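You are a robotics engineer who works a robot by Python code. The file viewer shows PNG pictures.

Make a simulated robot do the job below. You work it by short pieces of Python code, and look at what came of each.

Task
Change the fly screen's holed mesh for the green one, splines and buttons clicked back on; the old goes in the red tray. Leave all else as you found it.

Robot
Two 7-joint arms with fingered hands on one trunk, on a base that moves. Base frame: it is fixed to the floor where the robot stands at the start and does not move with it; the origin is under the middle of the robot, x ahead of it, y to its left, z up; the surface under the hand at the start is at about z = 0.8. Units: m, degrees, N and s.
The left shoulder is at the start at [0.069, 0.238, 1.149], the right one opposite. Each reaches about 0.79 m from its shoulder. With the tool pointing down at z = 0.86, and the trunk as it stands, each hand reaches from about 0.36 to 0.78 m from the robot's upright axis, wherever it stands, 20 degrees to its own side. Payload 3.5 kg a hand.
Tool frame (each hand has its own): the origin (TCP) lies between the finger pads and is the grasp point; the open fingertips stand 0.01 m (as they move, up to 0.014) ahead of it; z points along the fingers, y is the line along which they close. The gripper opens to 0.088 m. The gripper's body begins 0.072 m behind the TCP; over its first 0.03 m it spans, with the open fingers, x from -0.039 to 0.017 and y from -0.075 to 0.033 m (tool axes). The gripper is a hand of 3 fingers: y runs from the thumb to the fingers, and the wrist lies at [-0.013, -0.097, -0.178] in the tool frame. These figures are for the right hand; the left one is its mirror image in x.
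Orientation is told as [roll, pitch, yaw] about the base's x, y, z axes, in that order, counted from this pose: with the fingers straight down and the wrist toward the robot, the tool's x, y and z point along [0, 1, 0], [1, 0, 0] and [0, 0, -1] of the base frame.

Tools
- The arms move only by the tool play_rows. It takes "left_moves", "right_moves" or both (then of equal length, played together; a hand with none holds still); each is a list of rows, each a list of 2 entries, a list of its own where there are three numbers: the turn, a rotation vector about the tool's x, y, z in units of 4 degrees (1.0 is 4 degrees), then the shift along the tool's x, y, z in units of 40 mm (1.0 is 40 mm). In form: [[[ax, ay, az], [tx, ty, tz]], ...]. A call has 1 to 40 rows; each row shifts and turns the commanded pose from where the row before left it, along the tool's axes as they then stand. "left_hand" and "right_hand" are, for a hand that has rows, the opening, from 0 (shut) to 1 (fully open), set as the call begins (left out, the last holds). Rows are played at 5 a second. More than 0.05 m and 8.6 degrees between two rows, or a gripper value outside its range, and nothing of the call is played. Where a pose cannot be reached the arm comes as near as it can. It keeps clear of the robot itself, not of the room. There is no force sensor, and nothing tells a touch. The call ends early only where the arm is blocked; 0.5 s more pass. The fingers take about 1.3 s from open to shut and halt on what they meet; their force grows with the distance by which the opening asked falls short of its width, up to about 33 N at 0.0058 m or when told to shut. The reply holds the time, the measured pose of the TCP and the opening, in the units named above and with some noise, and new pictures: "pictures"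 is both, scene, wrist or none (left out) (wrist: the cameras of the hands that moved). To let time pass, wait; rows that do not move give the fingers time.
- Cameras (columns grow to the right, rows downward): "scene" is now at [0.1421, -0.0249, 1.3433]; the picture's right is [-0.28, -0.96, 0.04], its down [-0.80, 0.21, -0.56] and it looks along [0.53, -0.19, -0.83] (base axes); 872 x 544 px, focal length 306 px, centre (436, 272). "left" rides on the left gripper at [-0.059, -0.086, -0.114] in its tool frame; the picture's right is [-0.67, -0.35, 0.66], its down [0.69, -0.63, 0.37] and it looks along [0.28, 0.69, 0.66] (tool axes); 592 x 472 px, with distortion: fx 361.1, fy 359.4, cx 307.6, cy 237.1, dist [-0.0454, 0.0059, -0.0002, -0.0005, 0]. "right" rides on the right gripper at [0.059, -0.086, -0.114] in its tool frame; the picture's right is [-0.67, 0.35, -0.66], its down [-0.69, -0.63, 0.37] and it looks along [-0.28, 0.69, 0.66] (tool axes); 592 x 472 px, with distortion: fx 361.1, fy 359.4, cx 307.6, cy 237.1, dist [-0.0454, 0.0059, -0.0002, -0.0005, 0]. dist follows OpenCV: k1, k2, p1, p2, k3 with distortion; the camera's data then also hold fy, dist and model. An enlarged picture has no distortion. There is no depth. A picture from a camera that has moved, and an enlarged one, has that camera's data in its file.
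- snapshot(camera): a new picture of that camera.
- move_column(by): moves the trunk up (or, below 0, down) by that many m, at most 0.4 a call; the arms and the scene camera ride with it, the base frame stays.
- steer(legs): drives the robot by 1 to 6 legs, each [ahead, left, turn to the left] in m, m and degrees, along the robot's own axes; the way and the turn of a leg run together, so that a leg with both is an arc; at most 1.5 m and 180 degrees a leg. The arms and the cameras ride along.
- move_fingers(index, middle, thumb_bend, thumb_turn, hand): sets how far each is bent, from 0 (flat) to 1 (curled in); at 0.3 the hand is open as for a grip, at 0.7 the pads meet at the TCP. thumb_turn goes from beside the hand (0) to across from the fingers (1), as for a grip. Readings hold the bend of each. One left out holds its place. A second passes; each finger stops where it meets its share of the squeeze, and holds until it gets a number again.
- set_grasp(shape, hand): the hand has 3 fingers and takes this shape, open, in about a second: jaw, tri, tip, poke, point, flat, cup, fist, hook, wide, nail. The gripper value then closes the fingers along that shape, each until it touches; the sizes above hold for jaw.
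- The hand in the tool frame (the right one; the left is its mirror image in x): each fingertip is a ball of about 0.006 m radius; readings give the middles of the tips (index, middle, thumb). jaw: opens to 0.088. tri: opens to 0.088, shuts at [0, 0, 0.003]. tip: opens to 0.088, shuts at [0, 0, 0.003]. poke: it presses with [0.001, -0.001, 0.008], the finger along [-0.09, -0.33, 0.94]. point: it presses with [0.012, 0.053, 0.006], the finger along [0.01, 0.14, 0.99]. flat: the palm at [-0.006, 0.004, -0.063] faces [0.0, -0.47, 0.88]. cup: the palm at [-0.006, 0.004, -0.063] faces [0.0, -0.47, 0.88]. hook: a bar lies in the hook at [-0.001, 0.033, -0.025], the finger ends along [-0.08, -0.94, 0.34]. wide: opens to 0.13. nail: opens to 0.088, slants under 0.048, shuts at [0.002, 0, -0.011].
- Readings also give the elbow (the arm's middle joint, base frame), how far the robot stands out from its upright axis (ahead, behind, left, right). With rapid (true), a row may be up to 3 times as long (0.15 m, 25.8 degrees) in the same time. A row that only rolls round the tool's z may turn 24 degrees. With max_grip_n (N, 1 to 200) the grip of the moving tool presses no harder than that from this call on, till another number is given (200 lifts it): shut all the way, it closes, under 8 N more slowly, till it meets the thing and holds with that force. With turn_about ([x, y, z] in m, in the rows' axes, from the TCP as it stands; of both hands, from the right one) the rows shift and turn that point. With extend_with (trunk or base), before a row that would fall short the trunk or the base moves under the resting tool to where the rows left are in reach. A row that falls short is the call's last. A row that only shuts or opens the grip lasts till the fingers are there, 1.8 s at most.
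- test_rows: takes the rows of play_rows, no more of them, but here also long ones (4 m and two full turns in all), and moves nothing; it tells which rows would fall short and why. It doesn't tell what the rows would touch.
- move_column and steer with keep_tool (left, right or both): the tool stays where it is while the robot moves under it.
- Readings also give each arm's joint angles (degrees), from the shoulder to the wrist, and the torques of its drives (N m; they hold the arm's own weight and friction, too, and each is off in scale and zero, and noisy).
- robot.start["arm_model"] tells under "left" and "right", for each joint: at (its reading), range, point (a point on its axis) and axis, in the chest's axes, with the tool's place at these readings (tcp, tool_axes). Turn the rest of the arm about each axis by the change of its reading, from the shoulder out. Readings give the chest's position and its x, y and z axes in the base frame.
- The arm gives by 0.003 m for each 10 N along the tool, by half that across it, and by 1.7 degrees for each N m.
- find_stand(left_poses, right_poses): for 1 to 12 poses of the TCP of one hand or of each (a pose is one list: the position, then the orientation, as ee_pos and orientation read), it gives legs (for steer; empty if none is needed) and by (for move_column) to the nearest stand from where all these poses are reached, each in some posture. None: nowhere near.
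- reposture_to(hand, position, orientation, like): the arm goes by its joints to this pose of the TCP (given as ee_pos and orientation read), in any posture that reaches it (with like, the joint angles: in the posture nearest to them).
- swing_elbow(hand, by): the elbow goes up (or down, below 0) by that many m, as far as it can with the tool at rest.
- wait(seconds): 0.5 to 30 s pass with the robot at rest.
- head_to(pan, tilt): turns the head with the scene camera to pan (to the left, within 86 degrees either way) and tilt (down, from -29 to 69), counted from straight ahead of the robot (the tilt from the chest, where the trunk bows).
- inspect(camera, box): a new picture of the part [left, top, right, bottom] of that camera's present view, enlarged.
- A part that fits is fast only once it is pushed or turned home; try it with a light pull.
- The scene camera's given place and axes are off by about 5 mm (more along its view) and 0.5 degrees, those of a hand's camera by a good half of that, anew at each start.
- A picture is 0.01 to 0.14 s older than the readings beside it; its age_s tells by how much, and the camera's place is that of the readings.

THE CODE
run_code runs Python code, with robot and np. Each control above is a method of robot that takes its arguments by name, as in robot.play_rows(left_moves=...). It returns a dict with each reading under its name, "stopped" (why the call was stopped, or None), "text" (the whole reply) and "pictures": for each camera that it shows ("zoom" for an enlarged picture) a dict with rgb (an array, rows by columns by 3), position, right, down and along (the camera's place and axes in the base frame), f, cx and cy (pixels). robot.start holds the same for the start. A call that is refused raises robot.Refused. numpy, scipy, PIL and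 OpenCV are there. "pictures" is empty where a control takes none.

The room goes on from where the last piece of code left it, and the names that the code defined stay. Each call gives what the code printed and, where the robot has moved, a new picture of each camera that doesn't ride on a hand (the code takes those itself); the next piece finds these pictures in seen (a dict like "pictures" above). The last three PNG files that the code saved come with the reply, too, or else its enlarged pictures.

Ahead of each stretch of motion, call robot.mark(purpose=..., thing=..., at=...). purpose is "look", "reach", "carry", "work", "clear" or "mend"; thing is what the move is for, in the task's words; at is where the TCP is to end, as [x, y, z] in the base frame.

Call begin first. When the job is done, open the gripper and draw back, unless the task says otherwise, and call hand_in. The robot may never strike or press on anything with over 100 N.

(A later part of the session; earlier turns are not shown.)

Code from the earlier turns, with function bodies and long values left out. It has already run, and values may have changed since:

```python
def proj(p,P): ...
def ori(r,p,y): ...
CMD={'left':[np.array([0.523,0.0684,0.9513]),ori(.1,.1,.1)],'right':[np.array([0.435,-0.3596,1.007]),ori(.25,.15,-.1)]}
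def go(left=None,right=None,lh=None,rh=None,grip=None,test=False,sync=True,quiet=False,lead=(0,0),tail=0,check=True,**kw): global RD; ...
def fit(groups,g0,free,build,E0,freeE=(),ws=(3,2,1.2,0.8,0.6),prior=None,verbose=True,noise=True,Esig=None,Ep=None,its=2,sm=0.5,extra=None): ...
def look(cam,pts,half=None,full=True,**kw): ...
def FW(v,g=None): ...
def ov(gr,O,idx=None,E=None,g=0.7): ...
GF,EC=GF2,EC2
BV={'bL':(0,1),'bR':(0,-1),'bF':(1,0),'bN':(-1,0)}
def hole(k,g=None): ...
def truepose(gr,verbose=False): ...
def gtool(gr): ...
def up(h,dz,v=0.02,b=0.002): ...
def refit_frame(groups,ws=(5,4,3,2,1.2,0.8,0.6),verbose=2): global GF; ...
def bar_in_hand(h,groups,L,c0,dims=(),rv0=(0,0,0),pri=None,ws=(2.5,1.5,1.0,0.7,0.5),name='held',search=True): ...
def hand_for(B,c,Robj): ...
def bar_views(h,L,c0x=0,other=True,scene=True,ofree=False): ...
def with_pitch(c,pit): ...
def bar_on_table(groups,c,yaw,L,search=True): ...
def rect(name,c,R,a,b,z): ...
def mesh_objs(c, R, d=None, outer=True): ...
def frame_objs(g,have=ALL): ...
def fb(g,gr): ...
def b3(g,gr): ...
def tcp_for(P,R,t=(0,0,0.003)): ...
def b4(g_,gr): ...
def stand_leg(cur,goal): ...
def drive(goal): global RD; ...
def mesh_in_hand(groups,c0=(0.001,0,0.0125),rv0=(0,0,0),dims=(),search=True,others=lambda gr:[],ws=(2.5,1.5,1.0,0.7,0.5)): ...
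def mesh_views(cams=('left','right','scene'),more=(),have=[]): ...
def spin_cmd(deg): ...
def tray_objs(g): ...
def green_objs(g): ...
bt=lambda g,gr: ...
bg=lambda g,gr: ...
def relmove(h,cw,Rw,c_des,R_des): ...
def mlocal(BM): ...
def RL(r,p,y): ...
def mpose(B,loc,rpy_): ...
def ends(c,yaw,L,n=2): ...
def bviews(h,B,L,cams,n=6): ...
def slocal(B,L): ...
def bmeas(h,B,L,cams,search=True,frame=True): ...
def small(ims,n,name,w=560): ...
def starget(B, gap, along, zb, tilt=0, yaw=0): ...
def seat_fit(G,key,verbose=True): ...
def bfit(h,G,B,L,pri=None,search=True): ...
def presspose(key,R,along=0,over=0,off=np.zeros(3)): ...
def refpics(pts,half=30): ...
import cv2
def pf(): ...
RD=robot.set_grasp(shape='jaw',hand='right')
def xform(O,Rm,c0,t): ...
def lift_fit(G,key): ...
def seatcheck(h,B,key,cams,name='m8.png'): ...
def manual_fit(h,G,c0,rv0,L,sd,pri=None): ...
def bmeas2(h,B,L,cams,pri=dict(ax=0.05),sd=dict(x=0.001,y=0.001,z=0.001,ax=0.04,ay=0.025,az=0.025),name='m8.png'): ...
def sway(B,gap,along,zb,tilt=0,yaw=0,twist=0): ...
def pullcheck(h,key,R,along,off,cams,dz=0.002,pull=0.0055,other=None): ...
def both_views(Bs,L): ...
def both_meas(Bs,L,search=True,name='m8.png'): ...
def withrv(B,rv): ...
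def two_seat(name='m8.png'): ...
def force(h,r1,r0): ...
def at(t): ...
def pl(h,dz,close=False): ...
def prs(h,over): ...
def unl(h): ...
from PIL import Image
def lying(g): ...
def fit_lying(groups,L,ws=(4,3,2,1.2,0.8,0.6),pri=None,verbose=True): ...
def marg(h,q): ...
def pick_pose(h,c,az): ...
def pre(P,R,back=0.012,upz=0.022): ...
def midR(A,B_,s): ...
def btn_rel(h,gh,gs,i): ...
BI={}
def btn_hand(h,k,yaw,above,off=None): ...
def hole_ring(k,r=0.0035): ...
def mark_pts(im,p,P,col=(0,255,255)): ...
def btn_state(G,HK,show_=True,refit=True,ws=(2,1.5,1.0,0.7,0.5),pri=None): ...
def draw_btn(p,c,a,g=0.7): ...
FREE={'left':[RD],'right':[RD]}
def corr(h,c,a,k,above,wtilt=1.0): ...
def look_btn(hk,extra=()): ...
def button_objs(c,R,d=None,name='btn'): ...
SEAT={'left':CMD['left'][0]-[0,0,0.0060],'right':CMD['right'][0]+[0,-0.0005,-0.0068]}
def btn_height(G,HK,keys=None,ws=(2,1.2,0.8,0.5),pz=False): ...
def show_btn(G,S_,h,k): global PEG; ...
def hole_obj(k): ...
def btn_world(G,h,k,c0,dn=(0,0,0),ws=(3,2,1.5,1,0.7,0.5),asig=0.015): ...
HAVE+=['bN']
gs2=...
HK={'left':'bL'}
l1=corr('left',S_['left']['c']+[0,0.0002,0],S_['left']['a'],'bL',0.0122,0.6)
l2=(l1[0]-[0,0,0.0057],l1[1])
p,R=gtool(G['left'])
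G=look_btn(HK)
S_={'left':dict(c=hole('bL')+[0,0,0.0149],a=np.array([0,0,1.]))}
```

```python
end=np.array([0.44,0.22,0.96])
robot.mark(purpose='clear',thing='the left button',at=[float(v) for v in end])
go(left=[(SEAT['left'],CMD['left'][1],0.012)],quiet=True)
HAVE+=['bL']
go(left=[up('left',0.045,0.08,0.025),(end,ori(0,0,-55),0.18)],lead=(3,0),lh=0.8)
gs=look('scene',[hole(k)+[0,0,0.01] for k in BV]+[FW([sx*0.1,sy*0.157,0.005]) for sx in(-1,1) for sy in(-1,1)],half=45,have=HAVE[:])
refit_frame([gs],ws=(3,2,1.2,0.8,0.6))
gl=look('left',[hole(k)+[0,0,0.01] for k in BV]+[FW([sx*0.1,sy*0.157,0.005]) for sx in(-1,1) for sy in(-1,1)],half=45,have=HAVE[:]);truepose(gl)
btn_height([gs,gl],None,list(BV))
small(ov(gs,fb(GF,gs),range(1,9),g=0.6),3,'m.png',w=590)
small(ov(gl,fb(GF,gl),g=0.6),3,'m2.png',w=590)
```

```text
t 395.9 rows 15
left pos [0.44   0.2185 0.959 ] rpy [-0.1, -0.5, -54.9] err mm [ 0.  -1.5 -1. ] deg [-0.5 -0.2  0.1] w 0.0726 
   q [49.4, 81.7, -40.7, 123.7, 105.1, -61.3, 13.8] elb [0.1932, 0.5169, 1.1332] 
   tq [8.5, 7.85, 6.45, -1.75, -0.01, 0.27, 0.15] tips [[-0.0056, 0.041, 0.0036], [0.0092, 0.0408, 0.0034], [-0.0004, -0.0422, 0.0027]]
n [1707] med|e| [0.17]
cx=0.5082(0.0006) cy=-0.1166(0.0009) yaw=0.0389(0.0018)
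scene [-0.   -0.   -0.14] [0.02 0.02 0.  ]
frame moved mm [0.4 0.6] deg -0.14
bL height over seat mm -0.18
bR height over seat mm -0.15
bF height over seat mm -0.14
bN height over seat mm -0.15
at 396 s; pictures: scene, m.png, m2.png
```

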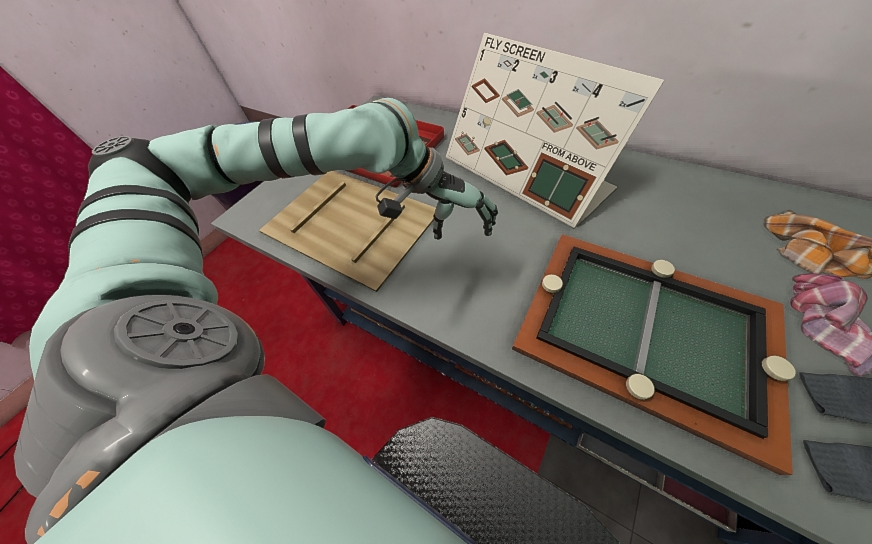

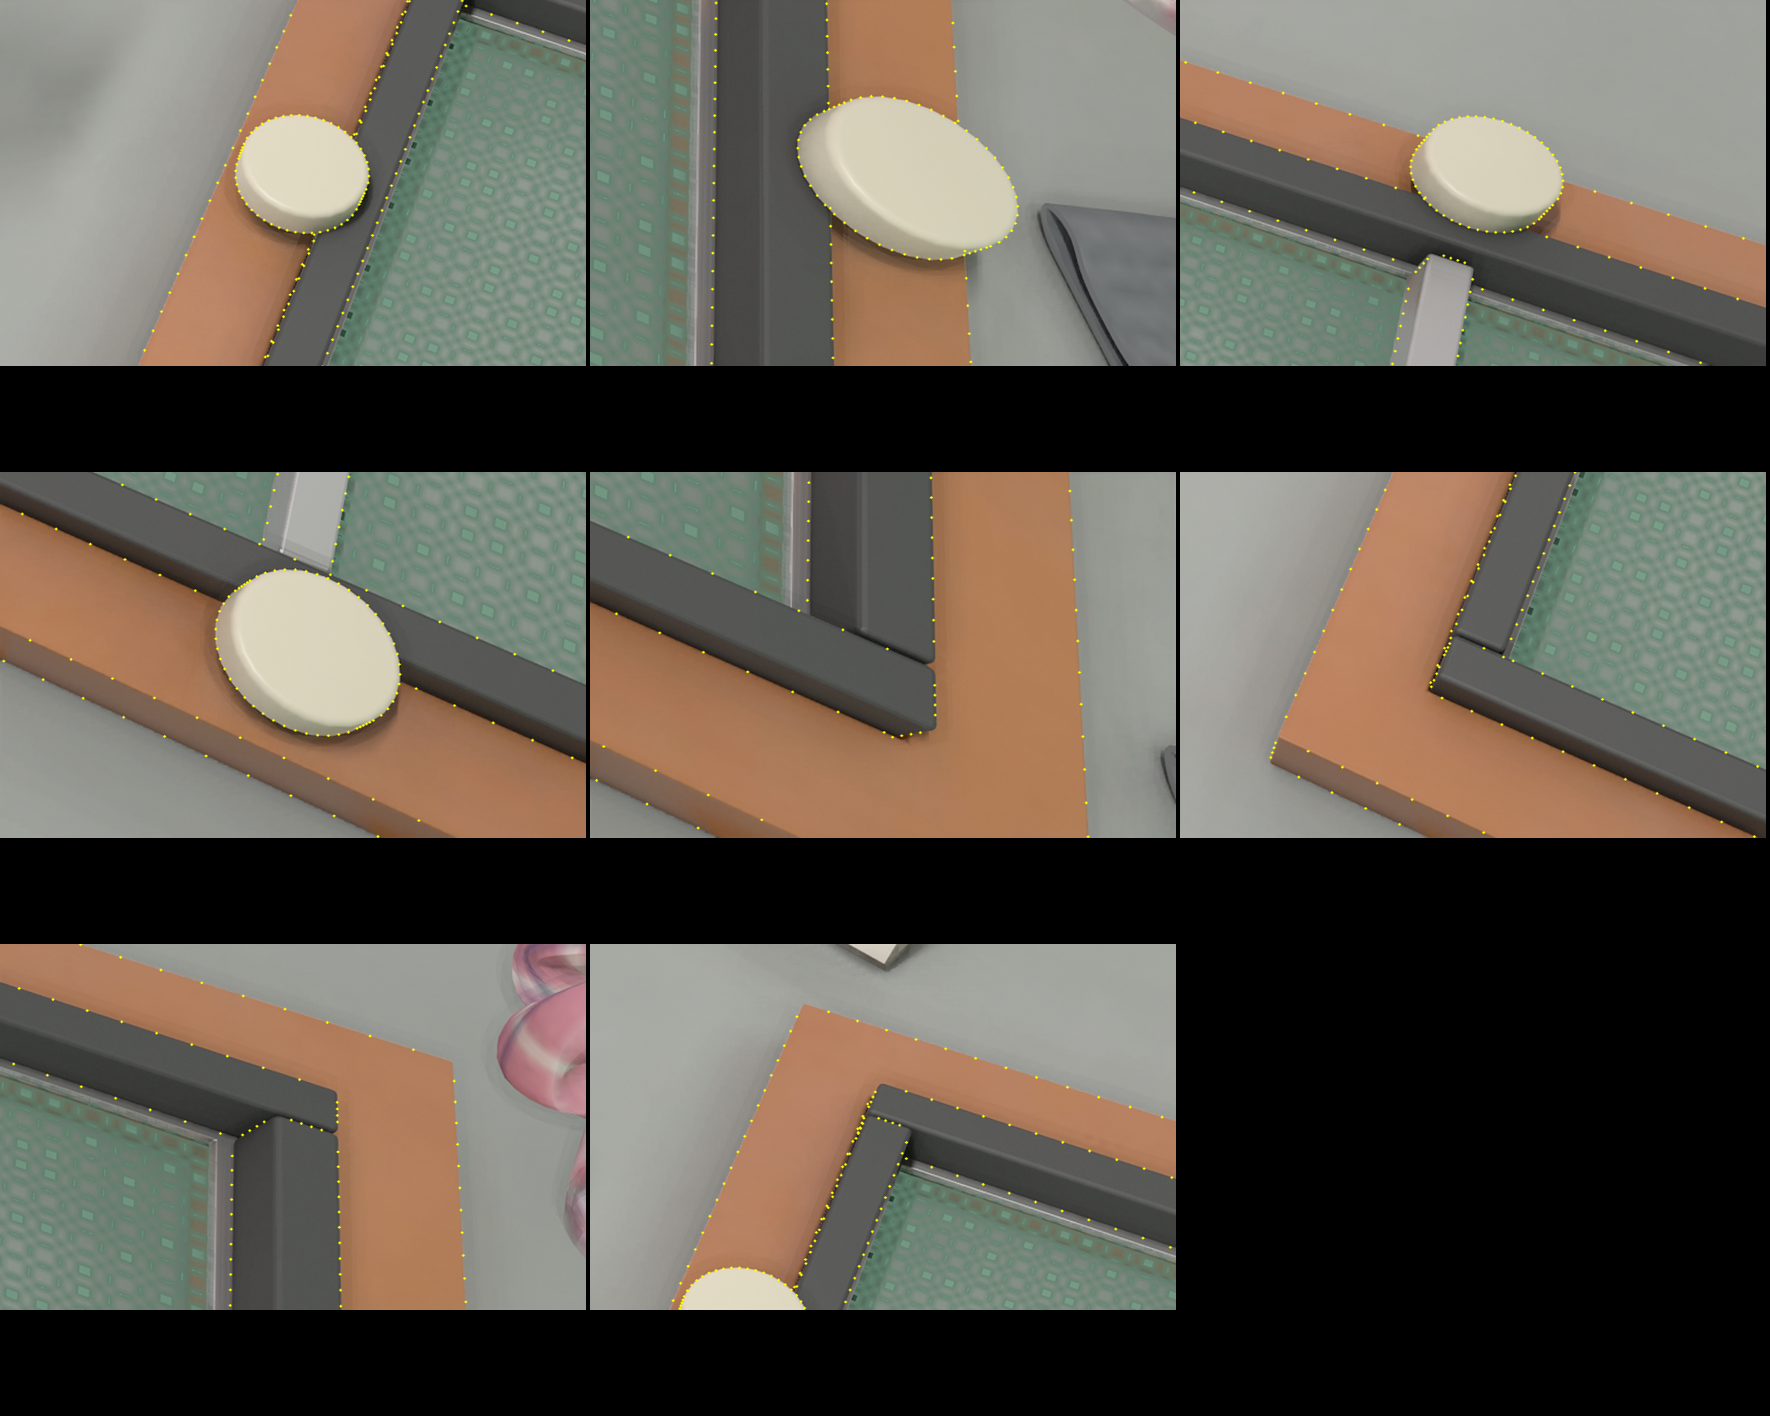

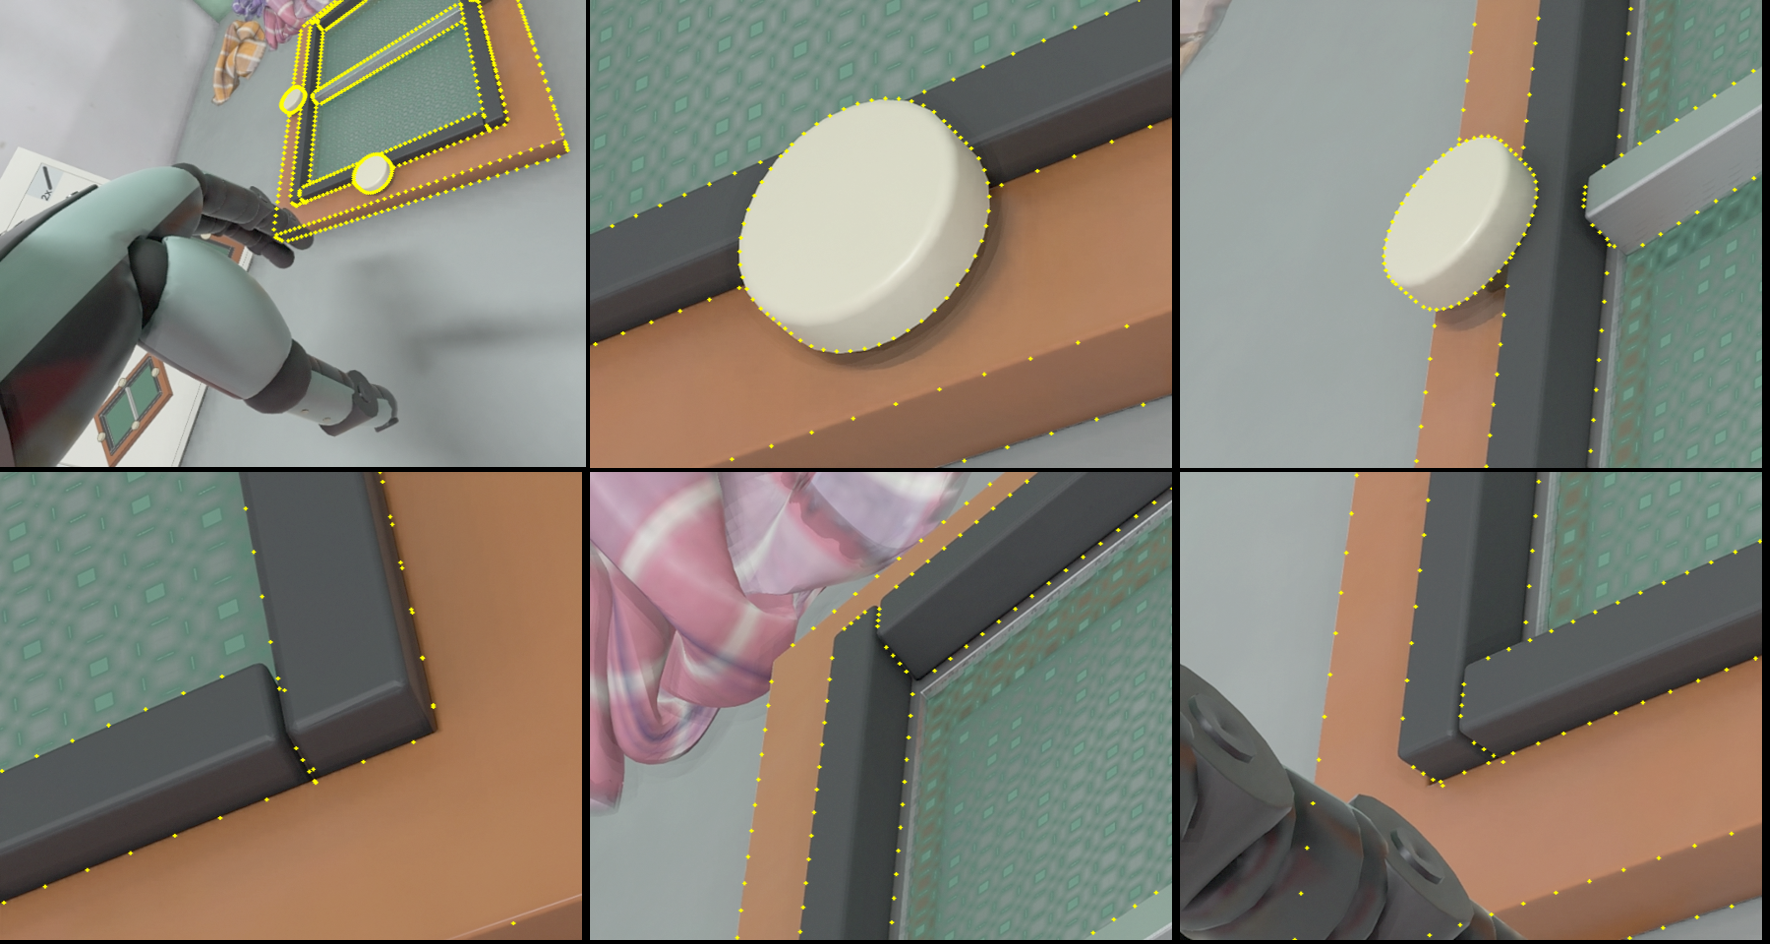

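```python
def topview(p,z=0.802,x0=0.25,x1=1.05,y0=-0.75,y1=0.9,s=0.0012):
    xs=np.arange(x1,x0,-s);ys=np.arange(y1,y0,-s);X,Y=np.meshgrid(xs,ys,indexing='ij')
    P=np.c_[X.ravel(),Y.ravel(),np.full(X.size,z)];uv=proj(p,P).astype(np.float32)
    bad=((P-np.array(p['position']))@np.array(p['along']))<0.05;uv[bad]=-10
    return cv2.remap(np.ascontiguousarray(p['rgb']),uv[:,0].reshape(X.shape),uv[:,1].reshape(X.shape),cv2.INTER_LINEAR)
a_=topview(robot.start['pictures']['scene']);b_=topview(gs['pics'][0]);c_=topview(gs2['pics'][0])
Image.fromarray(np.vstack([a_,b_])).save('cmp.png')
Image.fromarray(gs2['pics'][0]['rgb'][90:205,285:465]).resize((900,575),Image.BICUBIC).save('tray.png')
print(RD['left_width'],RD['right_width'],RD['left_ee_pos'],RD['right_ee_pos'])
```

```text
0.0726 0.0555 [0.44, 0.2185, 0.959] [0.4703, -0.3199, 0.9615]
at 396 s; pictures: cmp.png, tray.png
```

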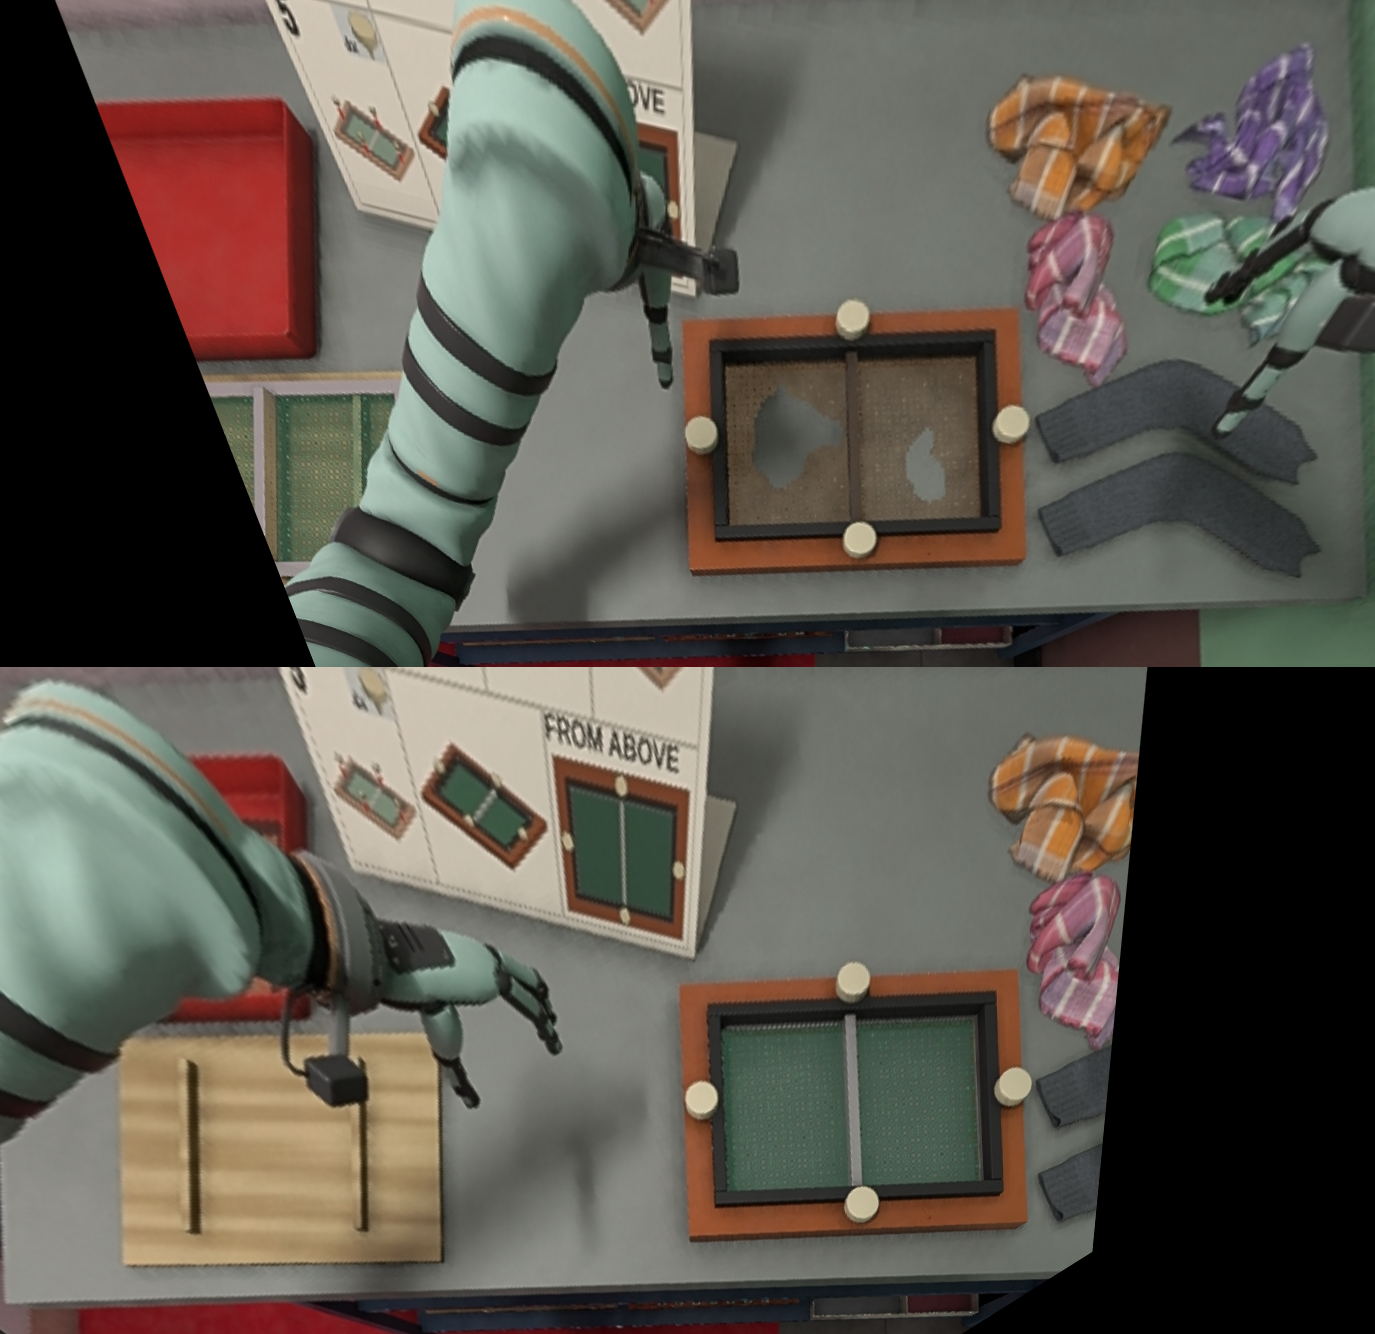

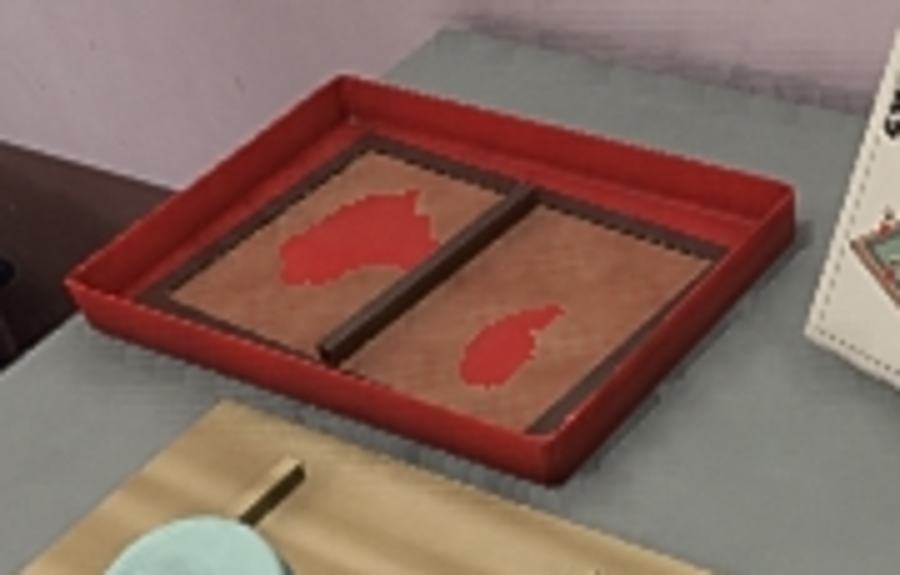

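Request:
hand_in()

```text
Handed in.
```

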